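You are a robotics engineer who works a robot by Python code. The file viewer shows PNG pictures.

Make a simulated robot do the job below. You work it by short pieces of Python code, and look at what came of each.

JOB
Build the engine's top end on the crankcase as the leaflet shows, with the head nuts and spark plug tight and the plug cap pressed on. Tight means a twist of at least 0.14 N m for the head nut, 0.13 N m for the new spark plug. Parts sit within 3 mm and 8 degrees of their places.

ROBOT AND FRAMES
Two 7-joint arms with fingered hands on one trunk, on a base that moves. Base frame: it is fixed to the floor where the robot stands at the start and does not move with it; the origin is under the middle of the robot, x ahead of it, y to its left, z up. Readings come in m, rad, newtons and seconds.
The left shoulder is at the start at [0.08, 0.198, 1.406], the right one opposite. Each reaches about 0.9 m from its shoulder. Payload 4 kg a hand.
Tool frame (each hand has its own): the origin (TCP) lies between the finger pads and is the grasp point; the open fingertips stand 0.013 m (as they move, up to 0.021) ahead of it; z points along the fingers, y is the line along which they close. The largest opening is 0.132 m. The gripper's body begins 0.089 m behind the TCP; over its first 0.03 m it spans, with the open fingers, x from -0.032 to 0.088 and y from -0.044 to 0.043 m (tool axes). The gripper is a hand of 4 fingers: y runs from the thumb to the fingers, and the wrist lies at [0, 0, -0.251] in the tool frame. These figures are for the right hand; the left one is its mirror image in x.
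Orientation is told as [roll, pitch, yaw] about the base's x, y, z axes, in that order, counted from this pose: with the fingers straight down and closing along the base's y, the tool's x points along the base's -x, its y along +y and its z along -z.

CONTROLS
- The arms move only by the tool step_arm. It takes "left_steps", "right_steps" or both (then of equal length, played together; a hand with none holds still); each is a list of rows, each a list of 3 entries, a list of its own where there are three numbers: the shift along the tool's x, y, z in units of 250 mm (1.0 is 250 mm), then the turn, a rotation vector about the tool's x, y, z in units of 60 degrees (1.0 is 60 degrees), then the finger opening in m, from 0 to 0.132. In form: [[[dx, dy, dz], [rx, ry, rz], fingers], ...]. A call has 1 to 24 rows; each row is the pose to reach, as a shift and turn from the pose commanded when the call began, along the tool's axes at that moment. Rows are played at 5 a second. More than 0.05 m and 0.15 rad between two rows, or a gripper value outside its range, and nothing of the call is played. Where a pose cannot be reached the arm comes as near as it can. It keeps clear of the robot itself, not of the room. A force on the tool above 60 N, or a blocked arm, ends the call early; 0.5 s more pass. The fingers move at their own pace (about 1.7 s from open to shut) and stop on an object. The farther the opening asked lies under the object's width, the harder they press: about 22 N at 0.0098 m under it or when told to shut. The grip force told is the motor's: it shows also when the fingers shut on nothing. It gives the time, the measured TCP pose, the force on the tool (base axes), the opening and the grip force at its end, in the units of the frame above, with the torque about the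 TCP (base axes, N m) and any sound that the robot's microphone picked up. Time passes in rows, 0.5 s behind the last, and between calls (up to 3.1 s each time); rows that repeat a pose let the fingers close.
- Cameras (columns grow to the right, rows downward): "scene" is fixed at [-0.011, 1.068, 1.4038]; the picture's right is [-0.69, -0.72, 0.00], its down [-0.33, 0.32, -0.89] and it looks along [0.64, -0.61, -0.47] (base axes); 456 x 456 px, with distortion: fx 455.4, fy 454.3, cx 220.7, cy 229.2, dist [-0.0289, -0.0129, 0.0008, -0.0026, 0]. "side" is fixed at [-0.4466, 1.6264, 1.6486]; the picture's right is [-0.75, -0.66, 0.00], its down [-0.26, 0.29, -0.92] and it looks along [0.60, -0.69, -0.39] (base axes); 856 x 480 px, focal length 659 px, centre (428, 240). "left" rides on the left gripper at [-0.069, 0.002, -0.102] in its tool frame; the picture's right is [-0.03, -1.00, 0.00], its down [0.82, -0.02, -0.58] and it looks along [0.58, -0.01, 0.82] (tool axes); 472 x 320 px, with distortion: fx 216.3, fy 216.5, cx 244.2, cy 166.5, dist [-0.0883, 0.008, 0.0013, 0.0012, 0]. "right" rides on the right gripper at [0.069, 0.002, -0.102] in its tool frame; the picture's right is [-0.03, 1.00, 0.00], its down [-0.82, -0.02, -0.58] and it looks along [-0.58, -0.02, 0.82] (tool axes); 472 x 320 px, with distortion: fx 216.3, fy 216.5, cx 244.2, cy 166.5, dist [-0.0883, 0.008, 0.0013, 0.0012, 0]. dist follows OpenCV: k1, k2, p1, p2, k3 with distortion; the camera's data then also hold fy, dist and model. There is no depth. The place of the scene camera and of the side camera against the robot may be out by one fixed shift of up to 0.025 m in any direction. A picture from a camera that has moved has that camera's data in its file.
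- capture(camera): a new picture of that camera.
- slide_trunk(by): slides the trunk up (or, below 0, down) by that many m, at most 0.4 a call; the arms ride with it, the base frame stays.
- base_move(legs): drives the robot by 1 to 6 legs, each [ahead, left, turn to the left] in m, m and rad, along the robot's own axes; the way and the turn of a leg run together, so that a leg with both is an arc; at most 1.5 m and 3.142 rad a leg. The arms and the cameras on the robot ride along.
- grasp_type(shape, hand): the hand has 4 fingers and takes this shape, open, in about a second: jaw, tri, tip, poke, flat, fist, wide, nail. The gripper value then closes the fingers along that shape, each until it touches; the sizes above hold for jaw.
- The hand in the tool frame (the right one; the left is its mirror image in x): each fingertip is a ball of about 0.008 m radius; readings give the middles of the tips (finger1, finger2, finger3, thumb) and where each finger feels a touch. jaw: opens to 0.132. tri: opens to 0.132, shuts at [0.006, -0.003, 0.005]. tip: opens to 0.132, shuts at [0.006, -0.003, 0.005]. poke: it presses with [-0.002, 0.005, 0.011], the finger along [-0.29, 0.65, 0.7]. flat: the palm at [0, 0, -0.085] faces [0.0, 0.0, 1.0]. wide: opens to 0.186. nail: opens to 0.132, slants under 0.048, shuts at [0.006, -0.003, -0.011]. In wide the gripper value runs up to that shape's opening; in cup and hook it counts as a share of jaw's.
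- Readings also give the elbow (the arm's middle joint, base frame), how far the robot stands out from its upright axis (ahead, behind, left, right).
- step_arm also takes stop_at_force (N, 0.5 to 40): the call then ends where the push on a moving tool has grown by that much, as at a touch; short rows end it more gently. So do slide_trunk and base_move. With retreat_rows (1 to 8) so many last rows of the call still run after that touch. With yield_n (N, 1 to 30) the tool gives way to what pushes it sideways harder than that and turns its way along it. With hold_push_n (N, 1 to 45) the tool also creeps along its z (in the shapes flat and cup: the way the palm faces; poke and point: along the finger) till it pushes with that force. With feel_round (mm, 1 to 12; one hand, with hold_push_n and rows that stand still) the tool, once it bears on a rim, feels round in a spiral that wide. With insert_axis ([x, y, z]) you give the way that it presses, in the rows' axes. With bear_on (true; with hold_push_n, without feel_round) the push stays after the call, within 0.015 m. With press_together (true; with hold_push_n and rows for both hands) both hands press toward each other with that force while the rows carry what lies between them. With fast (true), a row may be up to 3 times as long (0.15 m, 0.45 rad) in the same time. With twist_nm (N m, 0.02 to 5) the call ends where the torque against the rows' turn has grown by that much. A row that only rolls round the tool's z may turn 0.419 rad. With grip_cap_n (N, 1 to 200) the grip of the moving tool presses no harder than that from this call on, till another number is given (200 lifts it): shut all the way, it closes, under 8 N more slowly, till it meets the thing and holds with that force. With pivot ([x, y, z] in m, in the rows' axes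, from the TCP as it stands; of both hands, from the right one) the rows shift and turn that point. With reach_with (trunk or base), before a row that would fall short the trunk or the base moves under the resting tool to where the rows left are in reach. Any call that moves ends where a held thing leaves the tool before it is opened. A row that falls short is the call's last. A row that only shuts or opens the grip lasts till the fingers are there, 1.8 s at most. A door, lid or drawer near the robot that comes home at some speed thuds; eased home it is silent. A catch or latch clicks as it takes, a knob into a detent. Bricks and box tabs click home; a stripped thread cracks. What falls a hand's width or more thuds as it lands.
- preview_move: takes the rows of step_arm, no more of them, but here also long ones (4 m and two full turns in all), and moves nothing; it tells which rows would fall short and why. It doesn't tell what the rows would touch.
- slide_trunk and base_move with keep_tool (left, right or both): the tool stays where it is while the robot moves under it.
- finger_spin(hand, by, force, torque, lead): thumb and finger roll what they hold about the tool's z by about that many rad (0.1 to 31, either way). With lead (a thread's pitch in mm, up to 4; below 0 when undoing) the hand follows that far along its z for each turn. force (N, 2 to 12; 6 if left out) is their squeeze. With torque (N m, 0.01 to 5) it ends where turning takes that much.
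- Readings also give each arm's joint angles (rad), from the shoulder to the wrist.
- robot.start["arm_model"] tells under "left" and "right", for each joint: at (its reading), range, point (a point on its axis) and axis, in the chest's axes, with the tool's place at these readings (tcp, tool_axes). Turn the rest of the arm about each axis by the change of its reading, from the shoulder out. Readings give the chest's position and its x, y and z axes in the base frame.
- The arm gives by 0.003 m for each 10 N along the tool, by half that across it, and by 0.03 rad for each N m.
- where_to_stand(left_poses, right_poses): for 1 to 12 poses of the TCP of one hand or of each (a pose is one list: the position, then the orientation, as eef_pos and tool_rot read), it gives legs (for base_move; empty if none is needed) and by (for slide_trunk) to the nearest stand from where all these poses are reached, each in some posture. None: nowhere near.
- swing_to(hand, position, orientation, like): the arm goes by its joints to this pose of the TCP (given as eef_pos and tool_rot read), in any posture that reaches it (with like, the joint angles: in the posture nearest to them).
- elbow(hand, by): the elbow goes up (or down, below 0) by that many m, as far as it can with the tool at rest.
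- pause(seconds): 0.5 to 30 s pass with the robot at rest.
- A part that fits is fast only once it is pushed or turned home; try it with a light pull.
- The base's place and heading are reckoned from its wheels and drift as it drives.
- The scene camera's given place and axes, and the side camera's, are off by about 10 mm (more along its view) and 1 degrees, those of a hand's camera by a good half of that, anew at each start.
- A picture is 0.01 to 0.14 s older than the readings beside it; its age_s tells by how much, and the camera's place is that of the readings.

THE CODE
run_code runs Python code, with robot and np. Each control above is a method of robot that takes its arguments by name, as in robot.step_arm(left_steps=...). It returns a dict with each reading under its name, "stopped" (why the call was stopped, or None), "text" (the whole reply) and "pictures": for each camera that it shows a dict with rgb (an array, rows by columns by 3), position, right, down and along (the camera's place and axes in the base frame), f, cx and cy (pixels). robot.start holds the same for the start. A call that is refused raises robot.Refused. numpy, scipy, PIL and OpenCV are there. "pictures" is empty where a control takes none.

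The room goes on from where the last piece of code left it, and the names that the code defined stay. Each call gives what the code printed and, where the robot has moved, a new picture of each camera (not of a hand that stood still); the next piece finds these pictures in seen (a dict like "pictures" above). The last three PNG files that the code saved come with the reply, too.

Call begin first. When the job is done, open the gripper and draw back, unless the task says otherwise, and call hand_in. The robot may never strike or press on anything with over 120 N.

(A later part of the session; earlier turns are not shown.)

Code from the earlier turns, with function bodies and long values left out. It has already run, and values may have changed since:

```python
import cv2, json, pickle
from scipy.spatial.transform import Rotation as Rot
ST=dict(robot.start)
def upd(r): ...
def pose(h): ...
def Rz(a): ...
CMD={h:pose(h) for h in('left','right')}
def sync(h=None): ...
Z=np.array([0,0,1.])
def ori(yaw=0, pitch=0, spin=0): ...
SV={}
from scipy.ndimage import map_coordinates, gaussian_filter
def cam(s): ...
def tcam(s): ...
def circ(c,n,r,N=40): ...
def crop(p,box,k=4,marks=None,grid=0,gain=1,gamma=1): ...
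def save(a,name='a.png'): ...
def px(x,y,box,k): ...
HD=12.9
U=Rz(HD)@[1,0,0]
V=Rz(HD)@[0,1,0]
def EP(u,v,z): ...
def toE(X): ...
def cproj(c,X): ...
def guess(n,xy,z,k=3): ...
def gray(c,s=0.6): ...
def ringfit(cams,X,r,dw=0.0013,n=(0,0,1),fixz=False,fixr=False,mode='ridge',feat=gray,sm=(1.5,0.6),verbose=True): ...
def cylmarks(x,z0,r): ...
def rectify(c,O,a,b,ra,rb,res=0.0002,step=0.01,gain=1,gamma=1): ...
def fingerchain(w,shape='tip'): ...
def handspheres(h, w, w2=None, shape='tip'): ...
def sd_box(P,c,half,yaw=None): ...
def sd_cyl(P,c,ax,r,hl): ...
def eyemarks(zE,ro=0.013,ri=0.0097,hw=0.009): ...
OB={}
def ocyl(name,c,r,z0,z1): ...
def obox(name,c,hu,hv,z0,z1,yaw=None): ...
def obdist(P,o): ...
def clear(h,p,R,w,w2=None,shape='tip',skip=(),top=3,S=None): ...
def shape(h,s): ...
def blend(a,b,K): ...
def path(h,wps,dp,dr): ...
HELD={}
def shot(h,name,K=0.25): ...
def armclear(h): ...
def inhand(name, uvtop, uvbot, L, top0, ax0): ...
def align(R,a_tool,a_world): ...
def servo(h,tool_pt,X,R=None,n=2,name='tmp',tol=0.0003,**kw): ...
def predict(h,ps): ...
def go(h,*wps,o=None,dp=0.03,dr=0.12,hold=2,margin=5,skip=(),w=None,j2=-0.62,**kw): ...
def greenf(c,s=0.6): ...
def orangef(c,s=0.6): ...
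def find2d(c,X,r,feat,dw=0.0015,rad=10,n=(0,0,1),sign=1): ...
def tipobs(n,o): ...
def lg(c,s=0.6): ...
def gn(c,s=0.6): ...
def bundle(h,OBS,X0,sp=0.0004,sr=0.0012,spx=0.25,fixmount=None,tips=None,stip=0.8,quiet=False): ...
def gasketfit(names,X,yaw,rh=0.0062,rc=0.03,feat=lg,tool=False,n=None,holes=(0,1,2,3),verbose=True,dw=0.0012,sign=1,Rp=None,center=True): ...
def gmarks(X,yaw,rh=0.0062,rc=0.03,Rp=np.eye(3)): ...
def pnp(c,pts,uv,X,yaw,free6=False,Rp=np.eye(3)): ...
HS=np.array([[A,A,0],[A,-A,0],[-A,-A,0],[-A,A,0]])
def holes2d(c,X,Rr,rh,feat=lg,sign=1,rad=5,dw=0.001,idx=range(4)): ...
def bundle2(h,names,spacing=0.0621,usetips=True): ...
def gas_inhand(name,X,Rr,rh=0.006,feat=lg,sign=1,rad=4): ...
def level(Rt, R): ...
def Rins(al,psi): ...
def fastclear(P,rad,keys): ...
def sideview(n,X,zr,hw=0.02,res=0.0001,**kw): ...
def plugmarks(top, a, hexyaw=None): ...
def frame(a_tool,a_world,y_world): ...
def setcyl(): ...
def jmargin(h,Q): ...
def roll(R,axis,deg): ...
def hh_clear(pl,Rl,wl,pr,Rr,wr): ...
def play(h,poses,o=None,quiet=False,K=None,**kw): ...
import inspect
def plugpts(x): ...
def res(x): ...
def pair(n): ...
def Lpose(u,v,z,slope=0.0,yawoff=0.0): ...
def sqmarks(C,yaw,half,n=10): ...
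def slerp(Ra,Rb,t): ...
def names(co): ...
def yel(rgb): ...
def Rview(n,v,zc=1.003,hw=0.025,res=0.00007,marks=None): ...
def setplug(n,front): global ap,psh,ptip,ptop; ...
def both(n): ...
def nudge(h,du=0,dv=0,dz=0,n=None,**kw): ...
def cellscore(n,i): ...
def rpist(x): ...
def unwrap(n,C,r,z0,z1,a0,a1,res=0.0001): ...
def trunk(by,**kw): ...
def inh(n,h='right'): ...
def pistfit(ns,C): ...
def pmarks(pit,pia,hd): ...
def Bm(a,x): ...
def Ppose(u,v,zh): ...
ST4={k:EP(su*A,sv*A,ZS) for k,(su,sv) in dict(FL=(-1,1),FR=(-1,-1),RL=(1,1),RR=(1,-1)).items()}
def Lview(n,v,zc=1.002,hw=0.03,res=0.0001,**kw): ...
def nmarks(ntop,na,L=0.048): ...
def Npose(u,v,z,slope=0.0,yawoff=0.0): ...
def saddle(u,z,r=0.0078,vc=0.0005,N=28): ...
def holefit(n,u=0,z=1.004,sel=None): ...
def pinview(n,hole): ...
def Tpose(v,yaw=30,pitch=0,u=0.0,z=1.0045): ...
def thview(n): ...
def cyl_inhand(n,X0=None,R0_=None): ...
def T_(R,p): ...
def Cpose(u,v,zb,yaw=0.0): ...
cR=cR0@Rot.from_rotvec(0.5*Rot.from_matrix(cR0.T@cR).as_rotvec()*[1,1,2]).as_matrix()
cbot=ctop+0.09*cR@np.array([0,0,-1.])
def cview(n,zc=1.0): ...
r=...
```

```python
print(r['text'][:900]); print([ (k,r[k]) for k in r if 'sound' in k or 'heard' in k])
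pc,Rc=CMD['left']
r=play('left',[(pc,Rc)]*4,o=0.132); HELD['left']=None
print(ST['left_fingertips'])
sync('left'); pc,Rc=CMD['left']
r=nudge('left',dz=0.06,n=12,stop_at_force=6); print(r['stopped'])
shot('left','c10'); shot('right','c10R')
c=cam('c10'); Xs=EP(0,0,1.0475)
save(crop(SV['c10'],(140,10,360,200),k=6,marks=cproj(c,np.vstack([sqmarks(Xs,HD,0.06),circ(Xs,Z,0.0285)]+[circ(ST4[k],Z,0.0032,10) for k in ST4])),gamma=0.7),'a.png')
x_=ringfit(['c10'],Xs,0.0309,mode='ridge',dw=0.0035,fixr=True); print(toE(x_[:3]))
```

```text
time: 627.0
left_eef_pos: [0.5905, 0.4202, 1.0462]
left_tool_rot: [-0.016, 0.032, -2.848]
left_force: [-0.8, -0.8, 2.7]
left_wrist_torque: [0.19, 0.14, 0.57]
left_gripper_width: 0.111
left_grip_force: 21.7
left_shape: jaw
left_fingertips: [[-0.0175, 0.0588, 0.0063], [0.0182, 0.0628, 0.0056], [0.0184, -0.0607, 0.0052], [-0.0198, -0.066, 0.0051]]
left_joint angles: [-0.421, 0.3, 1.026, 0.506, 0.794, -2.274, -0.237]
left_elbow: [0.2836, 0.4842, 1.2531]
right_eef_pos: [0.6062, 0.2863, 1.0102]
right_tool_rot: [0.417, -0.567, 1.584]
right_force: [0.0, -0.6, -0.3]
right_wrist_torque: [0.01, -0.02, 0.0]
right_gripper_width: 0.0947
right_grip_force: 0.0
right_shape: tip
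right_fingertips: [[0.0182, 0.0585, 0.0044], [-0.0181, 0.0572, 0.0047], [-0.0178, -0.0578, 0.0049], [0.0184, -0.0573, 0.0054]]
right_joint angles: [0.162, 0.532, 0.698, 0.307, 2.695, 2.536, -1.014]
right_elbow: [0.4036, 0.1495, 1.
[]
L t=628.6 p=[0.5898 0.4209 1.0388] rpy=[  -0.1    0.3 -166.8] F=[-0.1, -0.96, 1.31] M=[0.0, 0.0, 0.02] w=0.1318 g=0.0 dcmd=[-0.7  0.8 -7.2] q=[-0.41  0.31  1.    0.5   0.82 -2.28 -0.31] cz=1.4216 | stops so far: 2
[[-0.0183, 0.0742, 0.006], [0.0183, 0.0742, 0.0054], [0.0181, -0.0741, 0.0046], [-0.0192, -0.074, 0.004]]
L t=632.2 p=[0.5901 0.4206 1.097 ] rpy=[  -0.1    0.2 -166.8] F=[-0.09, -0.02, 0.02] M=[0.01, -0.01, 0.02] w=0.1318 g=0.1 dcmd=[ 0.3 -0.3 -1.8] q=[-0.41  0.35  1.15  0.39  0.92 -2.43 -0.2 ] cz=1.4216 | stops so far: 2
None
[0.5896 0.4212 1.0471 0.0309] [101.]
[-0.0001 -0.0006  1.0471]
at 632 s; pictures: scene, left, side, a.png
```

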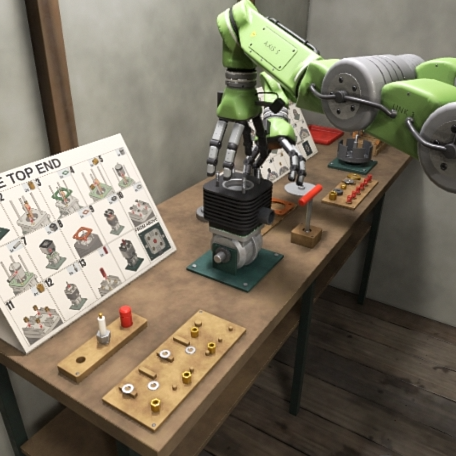

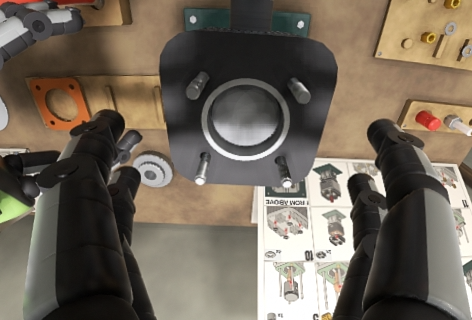

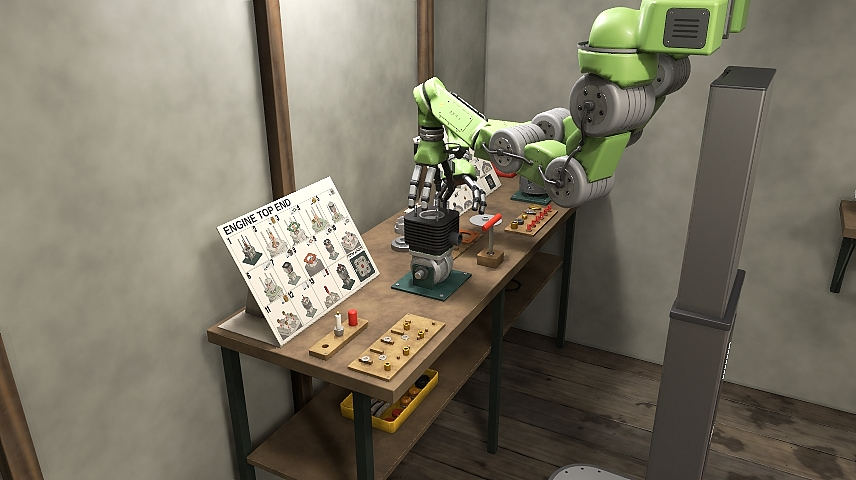

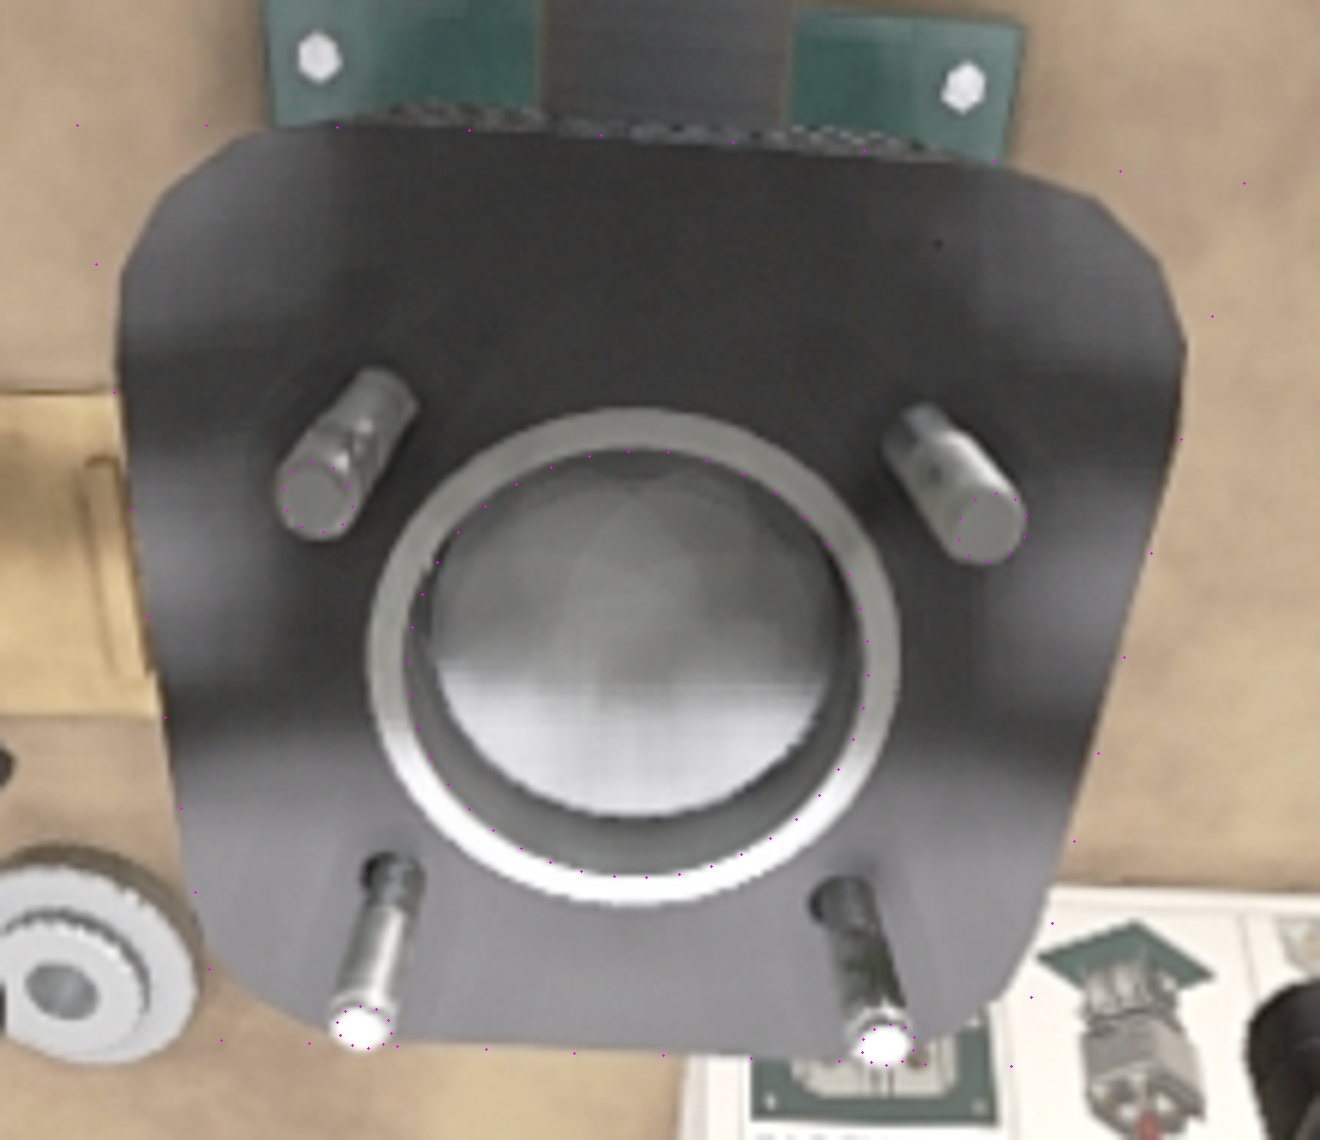

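```python
import linecache
cells={k:''.join(v[2]) for k,v in linecache.cache.items() if k.startswith('code') and len(v)>2}
for k in ('code62','code63','code69'): print('###',k,cells[k][:1200])
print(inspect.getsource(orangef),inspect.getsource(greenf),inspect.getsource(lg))
OB.pop('piston'); 
obox('cyl',EP(0,0,0),0.0605,0.0605,0.9575,1.0475,HD); OB['stub']=('c',EP(-0.072,0,0.9925),U,.018,.015)
pc,Rc=CMD['left']
r=go('left',(pc+Z*0.02,Rc),(EP(-0.02,0.25,1.1),Rc),margin=5)
GO=np.array([0.711,0.136,0.8645]); Rg=ori(0,0,90)
pc,Rc=CMD['right']
r=go('right',(pc+Z*0.03-V*0.04,slerp(Rc,Rg,0.4)),(GO+Z*0.11,Rg),(GO+Z*0.045,Rg),o=0.106,margin=8)
shot('right','o0')
GO2,goy=gasketfit(['o0'],GO,HD,rh=0.0045,rc=0.03,feat=orangef)
save(crop(SV['o0'],(110,20,380,220),5,cproj(cam('o0'),gmarks(GO2,goy,rh=0.0045))))
```

```text
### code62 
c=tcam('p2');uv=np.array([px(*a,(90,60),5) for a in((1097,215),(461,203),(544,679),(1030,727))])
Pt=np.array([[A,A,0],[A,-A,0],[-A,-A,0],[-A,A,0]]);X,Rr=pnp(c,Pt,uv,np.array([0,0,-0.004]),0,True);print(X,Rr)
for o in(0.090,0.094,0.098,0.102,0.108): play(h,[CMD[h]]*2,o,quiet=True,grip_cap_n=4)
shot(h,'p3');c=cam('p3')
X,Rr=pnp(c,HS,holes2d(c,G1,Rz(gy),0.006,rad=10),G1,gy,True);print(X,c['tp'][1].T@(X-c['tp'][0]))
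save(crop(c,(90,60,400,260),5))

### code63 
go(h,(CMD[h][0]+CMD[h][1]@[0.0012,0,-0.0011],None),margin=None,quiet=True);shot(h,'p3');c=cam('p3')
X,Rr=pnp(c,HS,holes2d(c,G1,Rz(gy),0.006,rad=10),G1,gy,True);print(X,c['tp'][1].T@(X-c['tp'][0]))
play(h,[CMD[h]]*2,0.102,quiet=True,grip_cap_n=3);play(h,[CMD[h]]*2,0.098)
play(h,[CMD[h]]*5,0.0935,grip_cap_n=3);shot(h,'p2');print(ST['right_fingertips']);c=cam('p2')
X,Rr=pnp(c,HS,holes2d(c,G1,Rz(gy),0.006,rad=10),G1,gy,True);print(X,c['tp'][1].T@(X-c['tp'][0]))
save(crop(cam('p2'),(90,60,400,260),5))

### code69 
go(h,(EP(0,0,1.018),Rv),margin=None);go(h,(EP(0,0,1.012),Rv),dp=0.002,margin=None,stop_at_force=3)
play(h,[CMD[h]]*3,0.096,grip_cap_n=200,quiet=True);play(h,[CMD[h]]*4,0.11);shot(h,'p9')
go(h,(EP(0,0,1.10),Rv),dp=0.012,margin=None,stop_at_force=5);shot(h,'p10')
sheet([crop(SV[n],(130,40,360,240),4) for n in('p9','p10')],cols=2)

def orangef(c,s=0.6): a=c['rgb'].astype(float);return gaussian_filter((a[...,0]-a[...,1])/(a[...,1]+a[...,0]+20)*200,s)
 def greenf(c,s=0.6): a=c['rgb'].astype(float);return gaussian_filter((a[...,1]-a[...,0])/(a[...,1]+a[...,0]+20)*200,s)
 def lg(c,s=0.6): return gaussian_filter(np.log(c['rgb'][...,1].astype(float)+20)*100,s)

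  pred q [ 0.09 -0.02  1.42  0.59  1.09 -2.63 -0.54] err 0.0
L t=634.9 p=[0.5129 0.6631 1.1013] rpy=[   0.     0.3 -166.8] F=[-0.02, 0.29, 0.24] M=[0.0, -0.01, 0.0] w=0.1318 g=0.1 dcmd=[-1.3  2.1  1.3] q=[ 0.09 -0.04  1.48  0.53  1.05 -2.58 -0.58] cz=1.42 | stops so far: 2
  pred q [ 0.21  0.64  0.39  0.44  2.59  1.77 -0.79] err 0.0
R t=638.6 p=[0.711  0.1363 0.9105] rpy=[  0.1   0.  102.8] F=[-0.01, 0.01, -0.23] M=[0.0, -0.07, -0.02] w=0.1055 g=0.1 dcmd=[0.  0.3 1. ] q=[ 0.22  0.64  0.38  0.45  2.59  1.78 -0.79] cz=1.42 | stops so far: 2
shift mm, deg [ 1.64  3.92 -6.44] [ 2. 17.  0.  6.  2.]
at 639 s; pictures: scene, right, left, side, a.png
```

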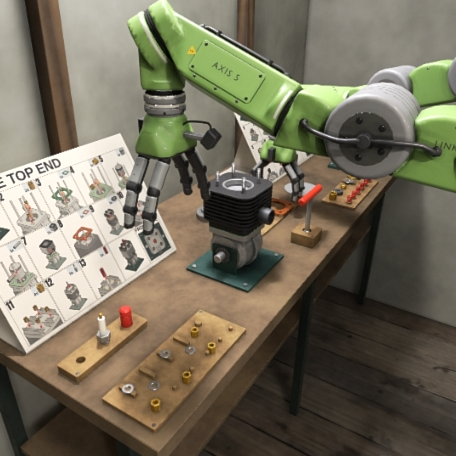

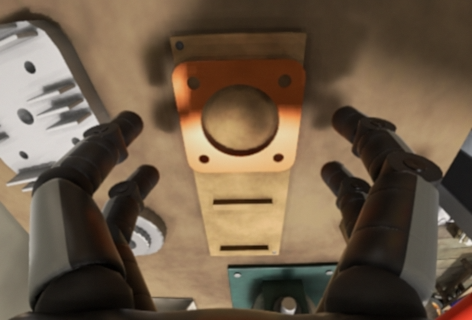

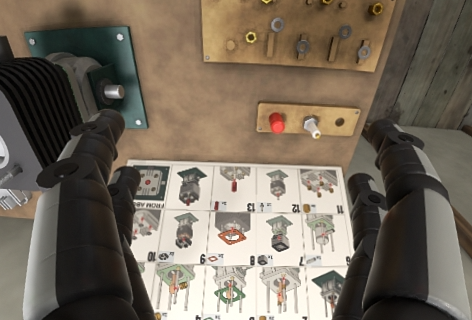

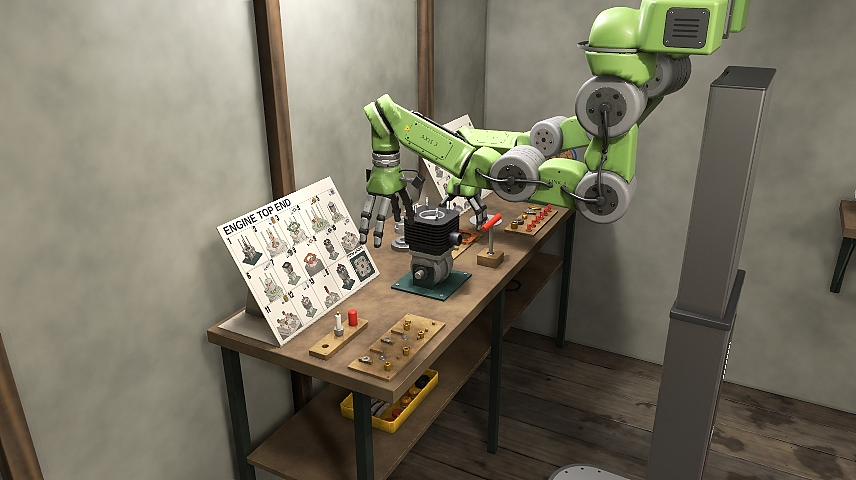

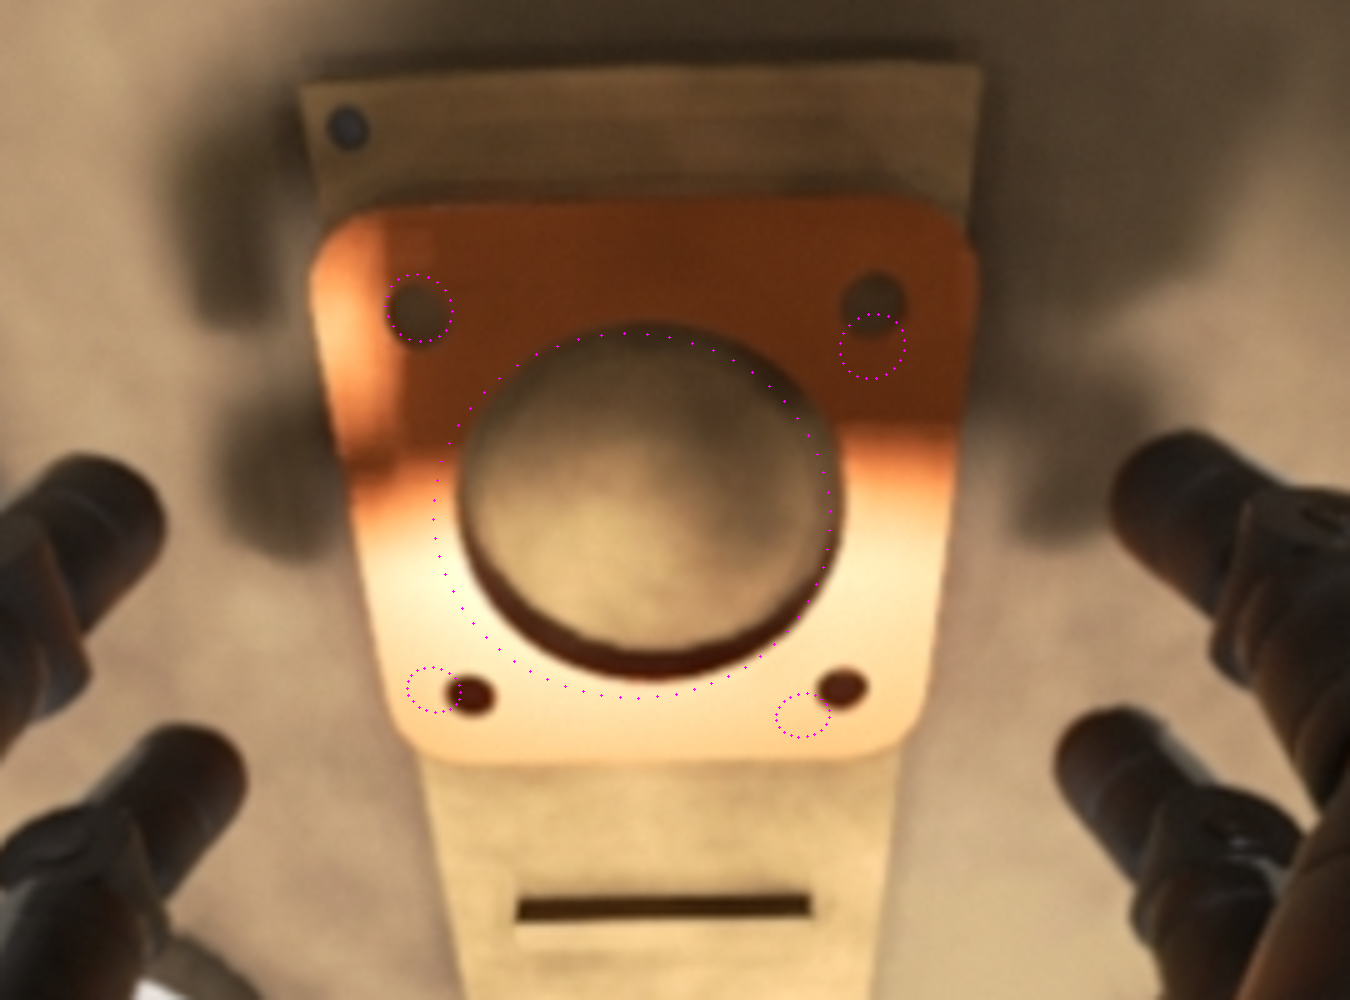

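```python
def redf(c,s=0.6): return gaussian_filter(np.log(c['rgb'][...,0].astype(float)+20)*100,s)
c=cam('o0'); bx=(110,20,380,220)
uv0=np.array([px(*a,bx,5) for a in((470,695),(418,315),(873,305),(843,688))])
Xo,Ro=pnp(c,HS,uv0,GO,HD)
uv=holes2d(c,Xo,Ro,0.0044,redf,rad=2); Xo,Ro=pnp(c,HS,uv,Xo,HD); print(Xo,np.degrees(np.arctan2(Ro[1,0],Ro[0,0])))
save(rectify(c,Xo,-Ro[:,1],-Ro[:,0],(-0.06,0.06),(-0.06,0.06),0.00013,gamma=0.8),'a.png')
```

```text
pnp [-0.825  1.265 -0.461 -0.408] res 0.22
pnp [ 0.068  0.09   0.146 -0.407] res 0.11
[0.7102 0.1374 0.8642] 12.493195700784373
at 639 s; pictures: a.png
```

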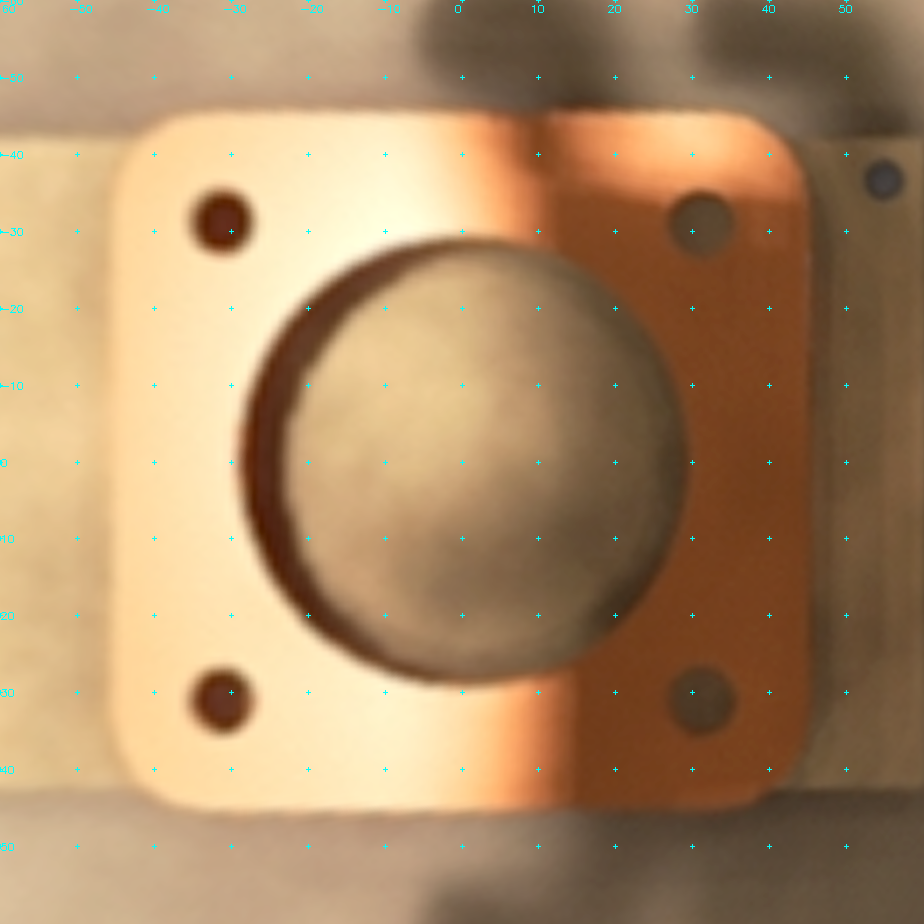

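```python
h='right'; goy=np.degrees(np.arctan2(Ro[1,0],Ro[0,0])); Rg=Rz(goy-HD)@ori(0,0,90)
ZT=Xo[2]-0.0008+0.0052
r=go(h,(np.r_[Xo[:2],0.878],Rg),dp=0.008,o=0.104,margin=0,skip=('orange',)); shot(h,'o1')
c=cam('o1'); Xo,Ro=pnp(c,HS,holes2d(c,Xo,Ro,0.0044,redf,rad=4),Xo,goy); print(Xo)
r=go(h,(np.r_[Xo[:2],ZT],Rg),dp=0.003,margin=None,stop_at_force=4); shot(h,'o2')
c=cam('o2'); Xo,Ro=pnp(c,HS,holes2d(c,Xo,Ro,0.0044,redf,rad=4),Xo,goy); p_,R_=c['tp']; Xt=R_.T@(Xo-p_); Rt=R_.T@Ro; print('in tool',Xt,Rot.from_matrix(Rt).as_euler('xyz',degrees=True))
save(crop(SV['o2'],(90,50,400,260),4),'a.png')
```

```text
R t=640.1 p=[0.711  0.1369 0.8786] rpy=[  0.1   0.  102.9] F=[0.97, 0.04, -0.36] M=[-0.01, 0.01, 0.03] w=0.1047 g=0.0 dcmd=[ 0.8 -0.5  0.6] q=[ 0.21  0.73  0.23  0.41  2.65  1.63 -0.73] cz=1.42 | stops so far: 2
pnp [ 0.28  -0.178  0.601 -0.228] res 0.05
[0.7105 0.1372 0.8648]
R t=642.2 p=[0.7104 0.1352 0.8688] rpy=[  0.1  -0.1 102.4] F=[0.15, -0.11, -0.01] M=[0.0, -0.04, -0.01] w=0.1047 g=0.1 dcmd=[-0.1 -2.   0.2] q=[ 0.22  0.76  0.19  0.4   2.67  1.59 -0.7 ] cz=1.42 | stops so far: 2
pnp [ 0.504  0.465 -0.893  0.071] res 0.13
in tool [-0.0007 -0.0007  0.005 ] [179.9675   0.0064 -90.1363]
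at 642 s; pictures: scene, right, side, a.png
```

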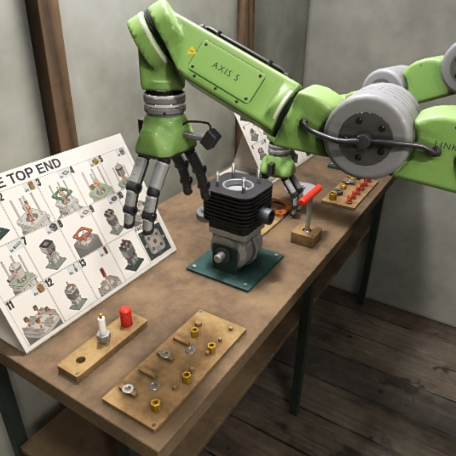

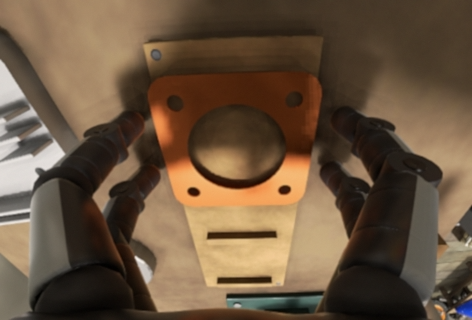

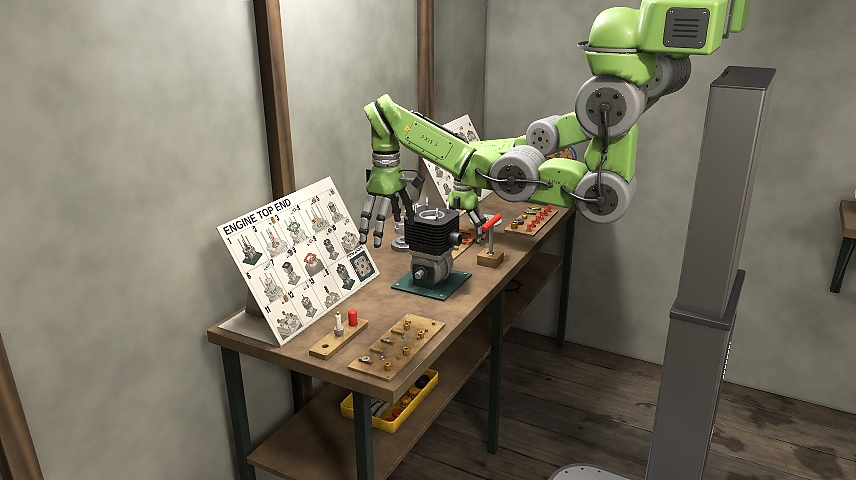

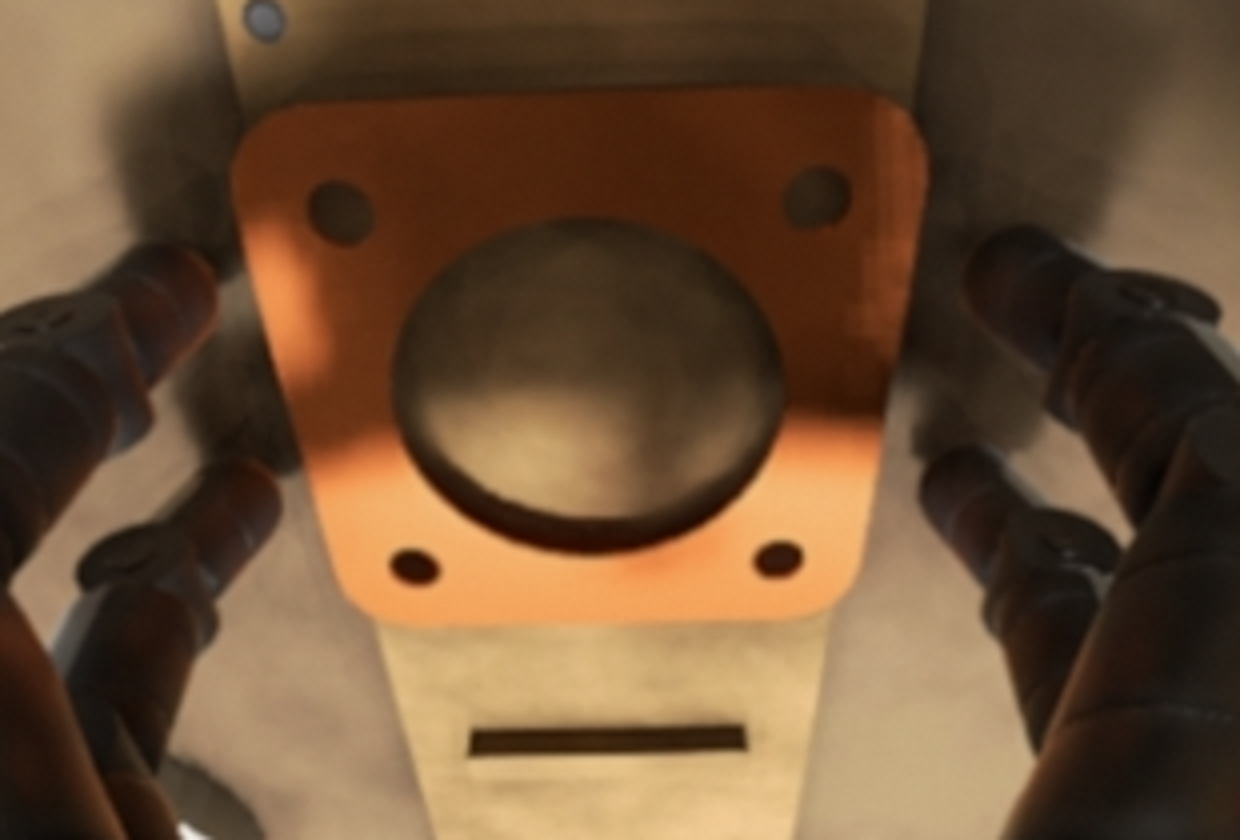

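```python
ims=[]
for n in ('pi7','pi6','m2L','c5','pi8','c9'):
    c=cam(n); e=np.ravel(cproj(c,Xo)); d=np.linalg.norm(Xo-c['position']); r_=int(0.075/d*216)
    b=(int(np.clip(e[0]-r_,0,472-2*r_)),int(np.clip(e[1]-r_,0,320-2*r_))); im=crop(SV[n],(b[0],b[1],b[0]+2*r_,b[1]+2*r_),k=6)
    ims.append(cv2.resize(im,(480,480),interpolation=cv2.INTER_AREA))
save(np.vstack([np.hstack(ims[:3]),np.hstack(ims[3:])]),'a.png')
```

```text
at 642 s; pictures: a.png
```

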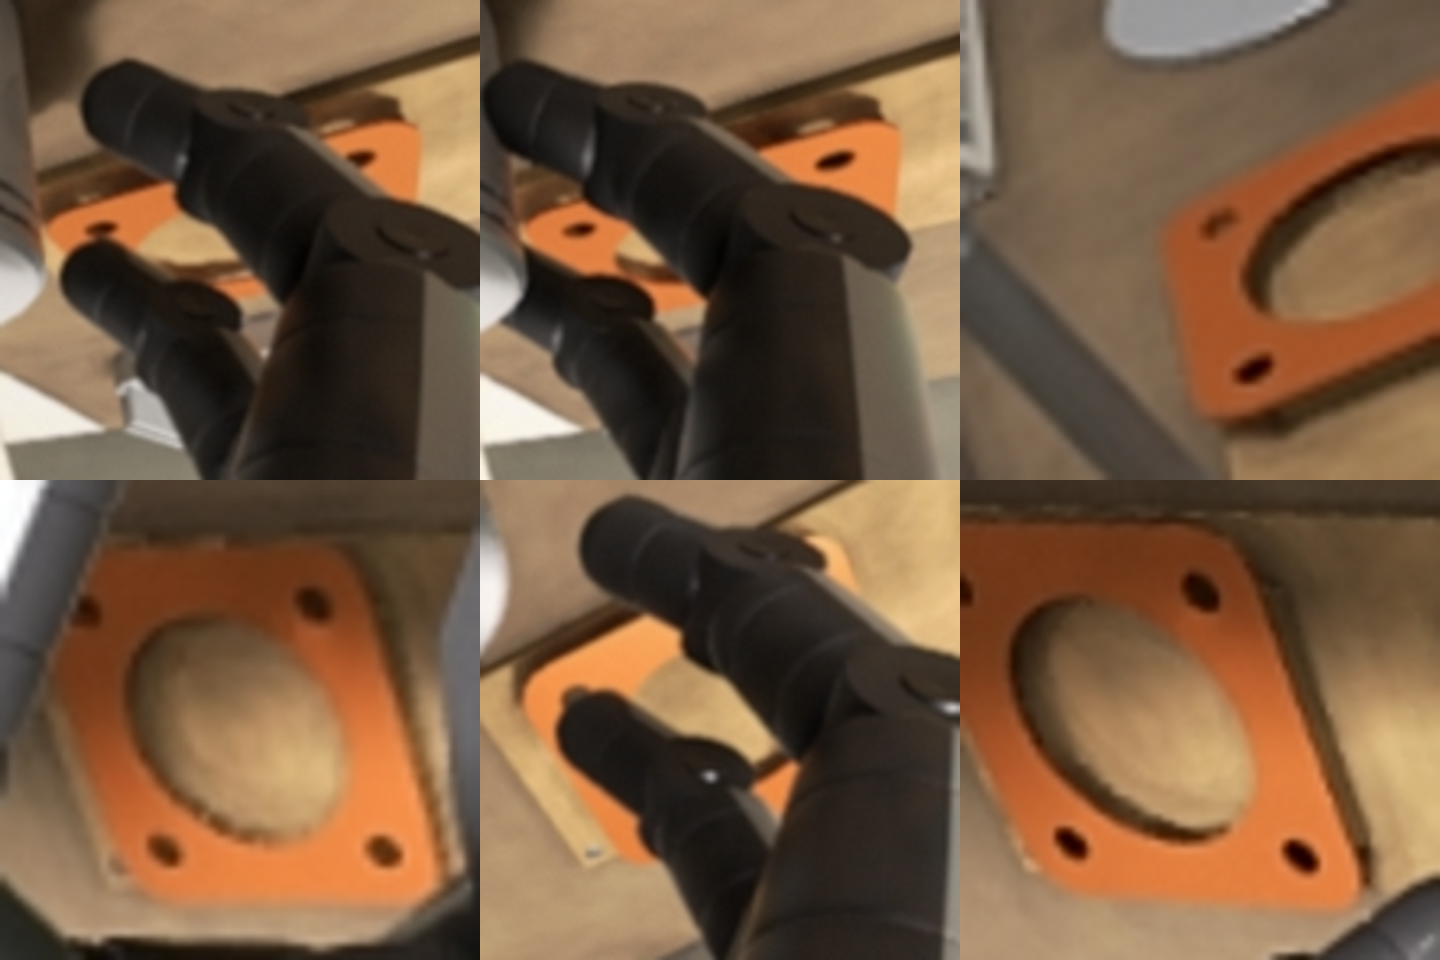

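```python
pc,Rc=CMD[h]; pc=pc+Rc@np.array([-0.0007,-0.0007,0.0008])
play(h,[(pc,Rc)]*2,0.099,quiet=True,grip_cap_n=3,K=0); play(h,[(pc,Rc)]*2,0.094,quiet=True)
def gin(n,rad=6):
    global Xt,Rt
    shot(h,n); Xt,Rt=gas_inhand(n,Xt,Rt,rh=0.0044,feat=redf,rad=rad); print(n,Xt.round(4),Rt[:,2].round(3),ST['right_gripper_width'],ST['right_grip_force'],ST.get('right_touch'))
gin('o3')
play(h,[(pc,Rc)]*6,0.088,grip_cap_n=3); gin('o4')
go(h,(pc+0.008*Z,None),dp=0.003,margin=None,quiet=True); gin('o5')
save(crop(SV['o5'],(90,50,400,260),4,marks=cproj(tcam('o5'),gmarks(Xt,0,rh=0.0044,rc=0.029,Rp=Rt))),'a.png')
```

```text
pnp [ 1.237  0.495 -1.621 -0.079  0.001 -0.006] res 0.11
o3 [ 0.0006 -0.0002  0.0034] [ 0.     0.006 -1.   ] 0.0935 0.0 [[0.0158, 0.0229, 0.0053], [-0.0158, 0.0242, 0.0056], [-0.0161, -0.024, 0.0043], [0.0169, -0.0221, 0.0051]]
R t=645.6 p=[0.7103 0.1382 0.8686] rpy=[  0.1   0.1 102.2] F=[0.1, 0.16, 0.14] M=[-0.01, -0.01, -0.01] w=0.0901 g=2.9 dcmd=[-0.8  0.5  0.5] q=[ 0.21  0.77  0.17  0.39  2.67  1.58 -0.7 ] cz=1.42 | right_touch: [None, [-0.0173, 0.0465, 0.0034], None, [0.0192, -0.0444, 0.0039]] | stops so far: 2
pnp [ 0.007  0.955 -0.254 -0.334  0.001  0.008] res 0.09
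o4 [0.0006 0.0008 0.0031] [ 0.001 -0.002 -1.   ] 0.0901 2.9 [None, [-0.0173, 0.0465, 0.0034], None, [0.0192, -0.0444, 0.0039]]
pnp [-0.024  0.349 -0.503  0.003  0.017  0.026] res 0.32
o5 [0.0006 0.0011 0.0026] [ 0.018 -0.028 -0.999] 0.0883 2.2 [[0.0178, 0.0459, 0.0018], [-0.0178, 0.0463, 0.0019], [-0.0183, -0.0439, 0.0038], [0.0179, -0.0445, 0.0038]]
at 647 s; pictures: scene, right, side, a.png
```

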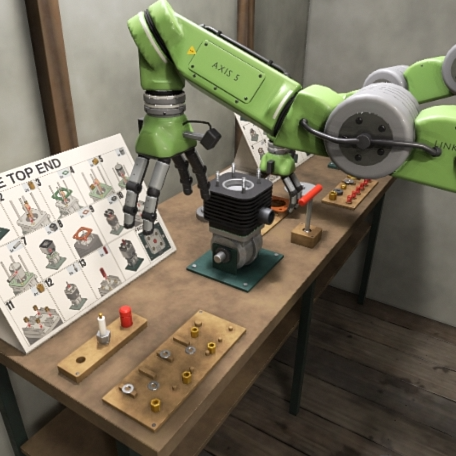

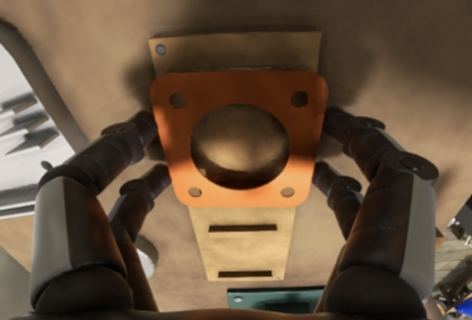

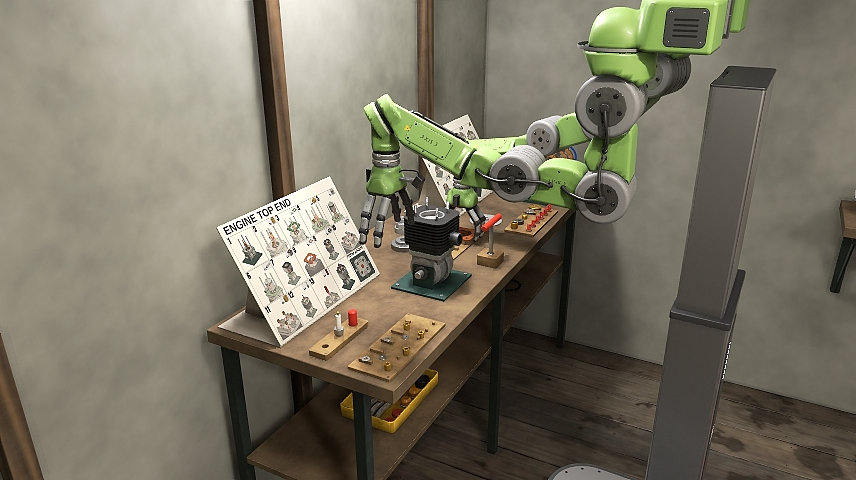

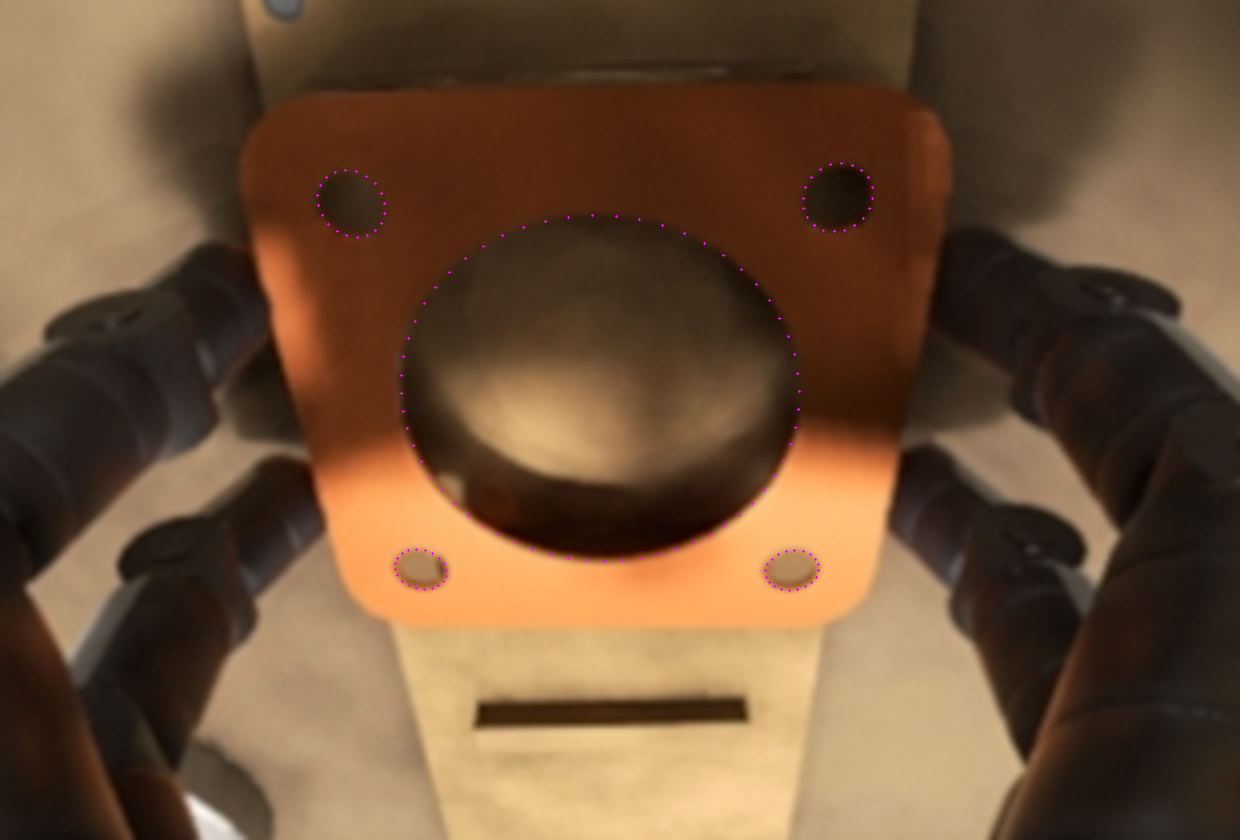

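```python
go(h,(CMD[h][0]+0.012*Z,None),dp=0.003,margin=None,quiet=True); gin('o6',4)
upd(robot.pause(seconds=5)); gin('o7',4)
upd(robot.pause(seconds=5)); gin('o8',4)
```

```text
pnp [-0.058 -0.123 -0.662 -0.09   0.019 -0.001] res 0.29
o6 [0.0005 0.001  0.002 ] [ 0.037 -0.027 -0.999] 0.087 0.6 [[0.0182, 0.0458, 0.0011], [-0.0181, 0.0461, 0.0007], [-0.0178, -0.0442, 0.0028], [0.0186, -0.044, 0.0034]]
pnp [ 2.801  3.753 10.374  3.616  0.51  -0.158] res 3.72
o7 [0.0033 0.0048 0.0123] [ 0.517  0.131 -0.846] 0.0883 0.1 [[0.0182, 0.0458, 0.0011], [-0.0181, 0.0461, 0.0007], [-0.0178, -0.0442, 0.0028], [0.0186, -0.044, 0.0034]]
pnp [ 0.04  -0.56  -1.784 -0.599 -0.033  0.025] res 2.92
o8 [0.0033 0.0042 0.0106] [ 0.488  0.109 -0.866] 0.0883 0.1 [[0.0182, 0.0458, 0.0011], [-0.0181, 0.0461, 0.0007], [-0.0178, -0.0442, 0.0028], [0.0186, -0.044, 0.0034]]
at 659 s; pictures: scene, right, side
```

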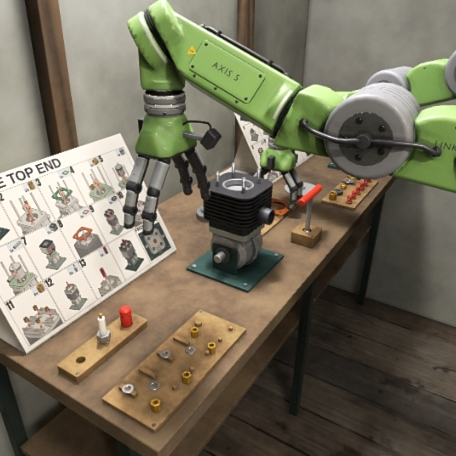

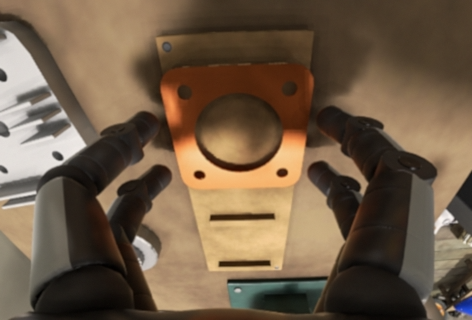

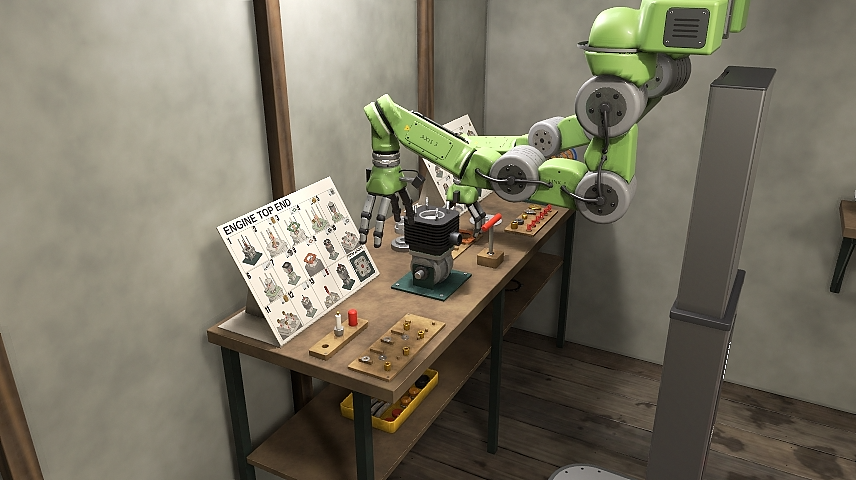

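```python
play(h,[CMD[h]]*3,0.104,quiet=True,grip_cap_n=20); shot(h,'o9'); c=cam('o9')
Xo,Ro=pnp(c,HS,holes2d(c,Xo,Ro,0.0044,redf,rad=8),Xo,goy); goy=np.degrees(np.arctan2(Ro[1,0],Ro[0,0])); print(Xo,goy)
X6,R6=pnp(c,HS,holes2d(c,Xo,Ro,0.0044,redf,rad=3),Xo,goy,True); print(R6[:,2])
Rg=Rz(goy-HD)@ori(0,0,90)
r=go(h,(np.r_[Xo[:2],0.8680],Rg),dp=0.004,margin=None,stop_at_force=4); shot(h,'o10')
c=cam('o10'); Xo,Ro=pnp(c,HS,holes2d(c,Xo,Ro,0.0044,redf,rad=4),Xo,goy); p_,R_=c['tp']; Xt=R_.T@(Xo-p_); Rt=R_.T@Ro; print('in tool',Xt,Rot.from_matrix(Rt).as_euler('xyz',degrees=True))
pc,Rc=CMD[h]; pc=pc+Rc@(0.8*(Xt-np.array([0,0,0.0042])))
play(h,[(pc,Rc)]*2,0.099,quiet=True,grip_cap_n=3,K=0); play(h,[(pc,Rc)]*2,0.094,quiet=True)
gin('o11')
play(h,[(pc,Rc)]*5,0.0875,grip_cap_n=3); gin('o12')
go(h,(pc+0.005*Z,None),dp=0.003,margin=None,quiet=True,hold=1)
play(h,[CMD[h]]*5,0.083,grip_cap_n=2); gin('o13',8)
upd(robot.pause(seconds=4)); gin('o14',6)
save(crop(SV['o14'],(90,50,400,260),4,marks=cproj(tcam('o14'),gmarks(Xt,0,rh=0.0044,rc=0.029,Rp=Rt))),'a.png')
```

```text
pnp [-0.655  0.295  0.386  0.166] res 0.16
[0.7104 0.1379 0.8643] 12.659562362854752
pnp [-0.014 -0.021  0.06  -0.035 -0.002 -0.003] res 0.12
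[-0.0033  0.0021  1.    ]
R t=661.5 p=[0.7101 0.1394 0.868 ] rpy=[ -0.3  -0.1 102.4] F=[0.54, 0.13, -0.21] M=[-0.01, 0.01, 0.0] w=0.1032 g=0.0 dcmd=[-0.3  1.5  0. ] q=[ 0.21  0.75  0.18  0.4   2.67  1.58 -0.7 ] cz=1.42 | stops so far: 2
pnp [-0.681 -0.518  0.931  0.16 ] res 0.19
in tool [0.001  0.0006 0.0026] [-179.9929   -0.1364  -90.2651]
pnp [-1.028 -0.429  1.651  0.016  0.007  0.001] res 0.05
o11 [-0.      0.0002  0.0042] [ 0.007 -0.004 -1.   ] 0.0939 0.1 [[0.0182, 0.0458, 0.0011], [-0.0181, 0.0461, 0.0007], [-0.0178, -0.0442, 0.0028], [0.0186, -0.044, 0.0034]]
R t=664.5 p=[0.7098 0.1383 0.8683] rpy=[ -0.3  -0.1 102.4] F=[0.28, 0.14, 0.09] M=[0.02, 0.0, 0.01] w=0.0873 g=0.6 dcmd=[ 0.   0.7 -0.8] q=[ 0.21  0.74  0.19  0.4   2.67  1.59 -0.7 ] cz=1.42 | right_touch: [[0.0182, 0.0441, 0.0028], None, None, [0.0185, -0.0448, 0.0033]] | stops so far: 2
pnp [-0.504  0.403 -0.978  0.353  0.001  0.015] res 0.1
o12 [-0.0005  0.0006  0.0032] [ 0.008 -0.019 -1.   ] 0.0873 0.6 [[0.0182, 0.0441, 0.0028], None, None, [0.0185, -0.0448, 0.0033]]
R t=666.7 p=[0.71   0.1366 0.8745] rpy=[ -0.3  -0.1 102.4] F=[-0.04, -0.09, -0.34] M=[0.02, -0.02, -0.03] w=0.0869 g=1.7 dcmd=[ 0.1 -0.7  0.3] q=[ 0.22  0.71  0.24  0.43  2.66  1.63 -0.72] cz=1.42 | right_touch: [[0.0171, 0.0445, 0.0032], [-0.0179, 0.045, 0.0054], [-0.0174, -0.0455, 0.0072], [0.0183, -0.0445, 0.0049]] | stops so far: 2
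pnp [ 0.014 -0.367  2.043 -0.27  -0.1    0.009] res 0.14
o13 [-0.0005  0.0002  0.0053] [-0.092 -0.027 -0.995] 0.0869 1.7 [[0.0171, 0.0445, 0.0032], [-0.0179, 0.045, 0.0054], [-0.0174, -0.0455, 0.0072], [0.0183, -0.0445, 0.0049]]
pnp [ 0.038 -0.008 -0.1    0.013 -0.001  0.   ] res 0.11
o14 [-0.0005  0.0002  0.0052] [-0.093 -0.027 -0.995] 0.0869 1.6 [[0.0186, 0.0457, 0.0016], [-0.018, 0.0448, 0.0049], [-0.0173, -0.0452, 0.0067], [0.0177, -0.0448, 0.005]]
at 671 s; pictures: scene, right, side, a.png
```

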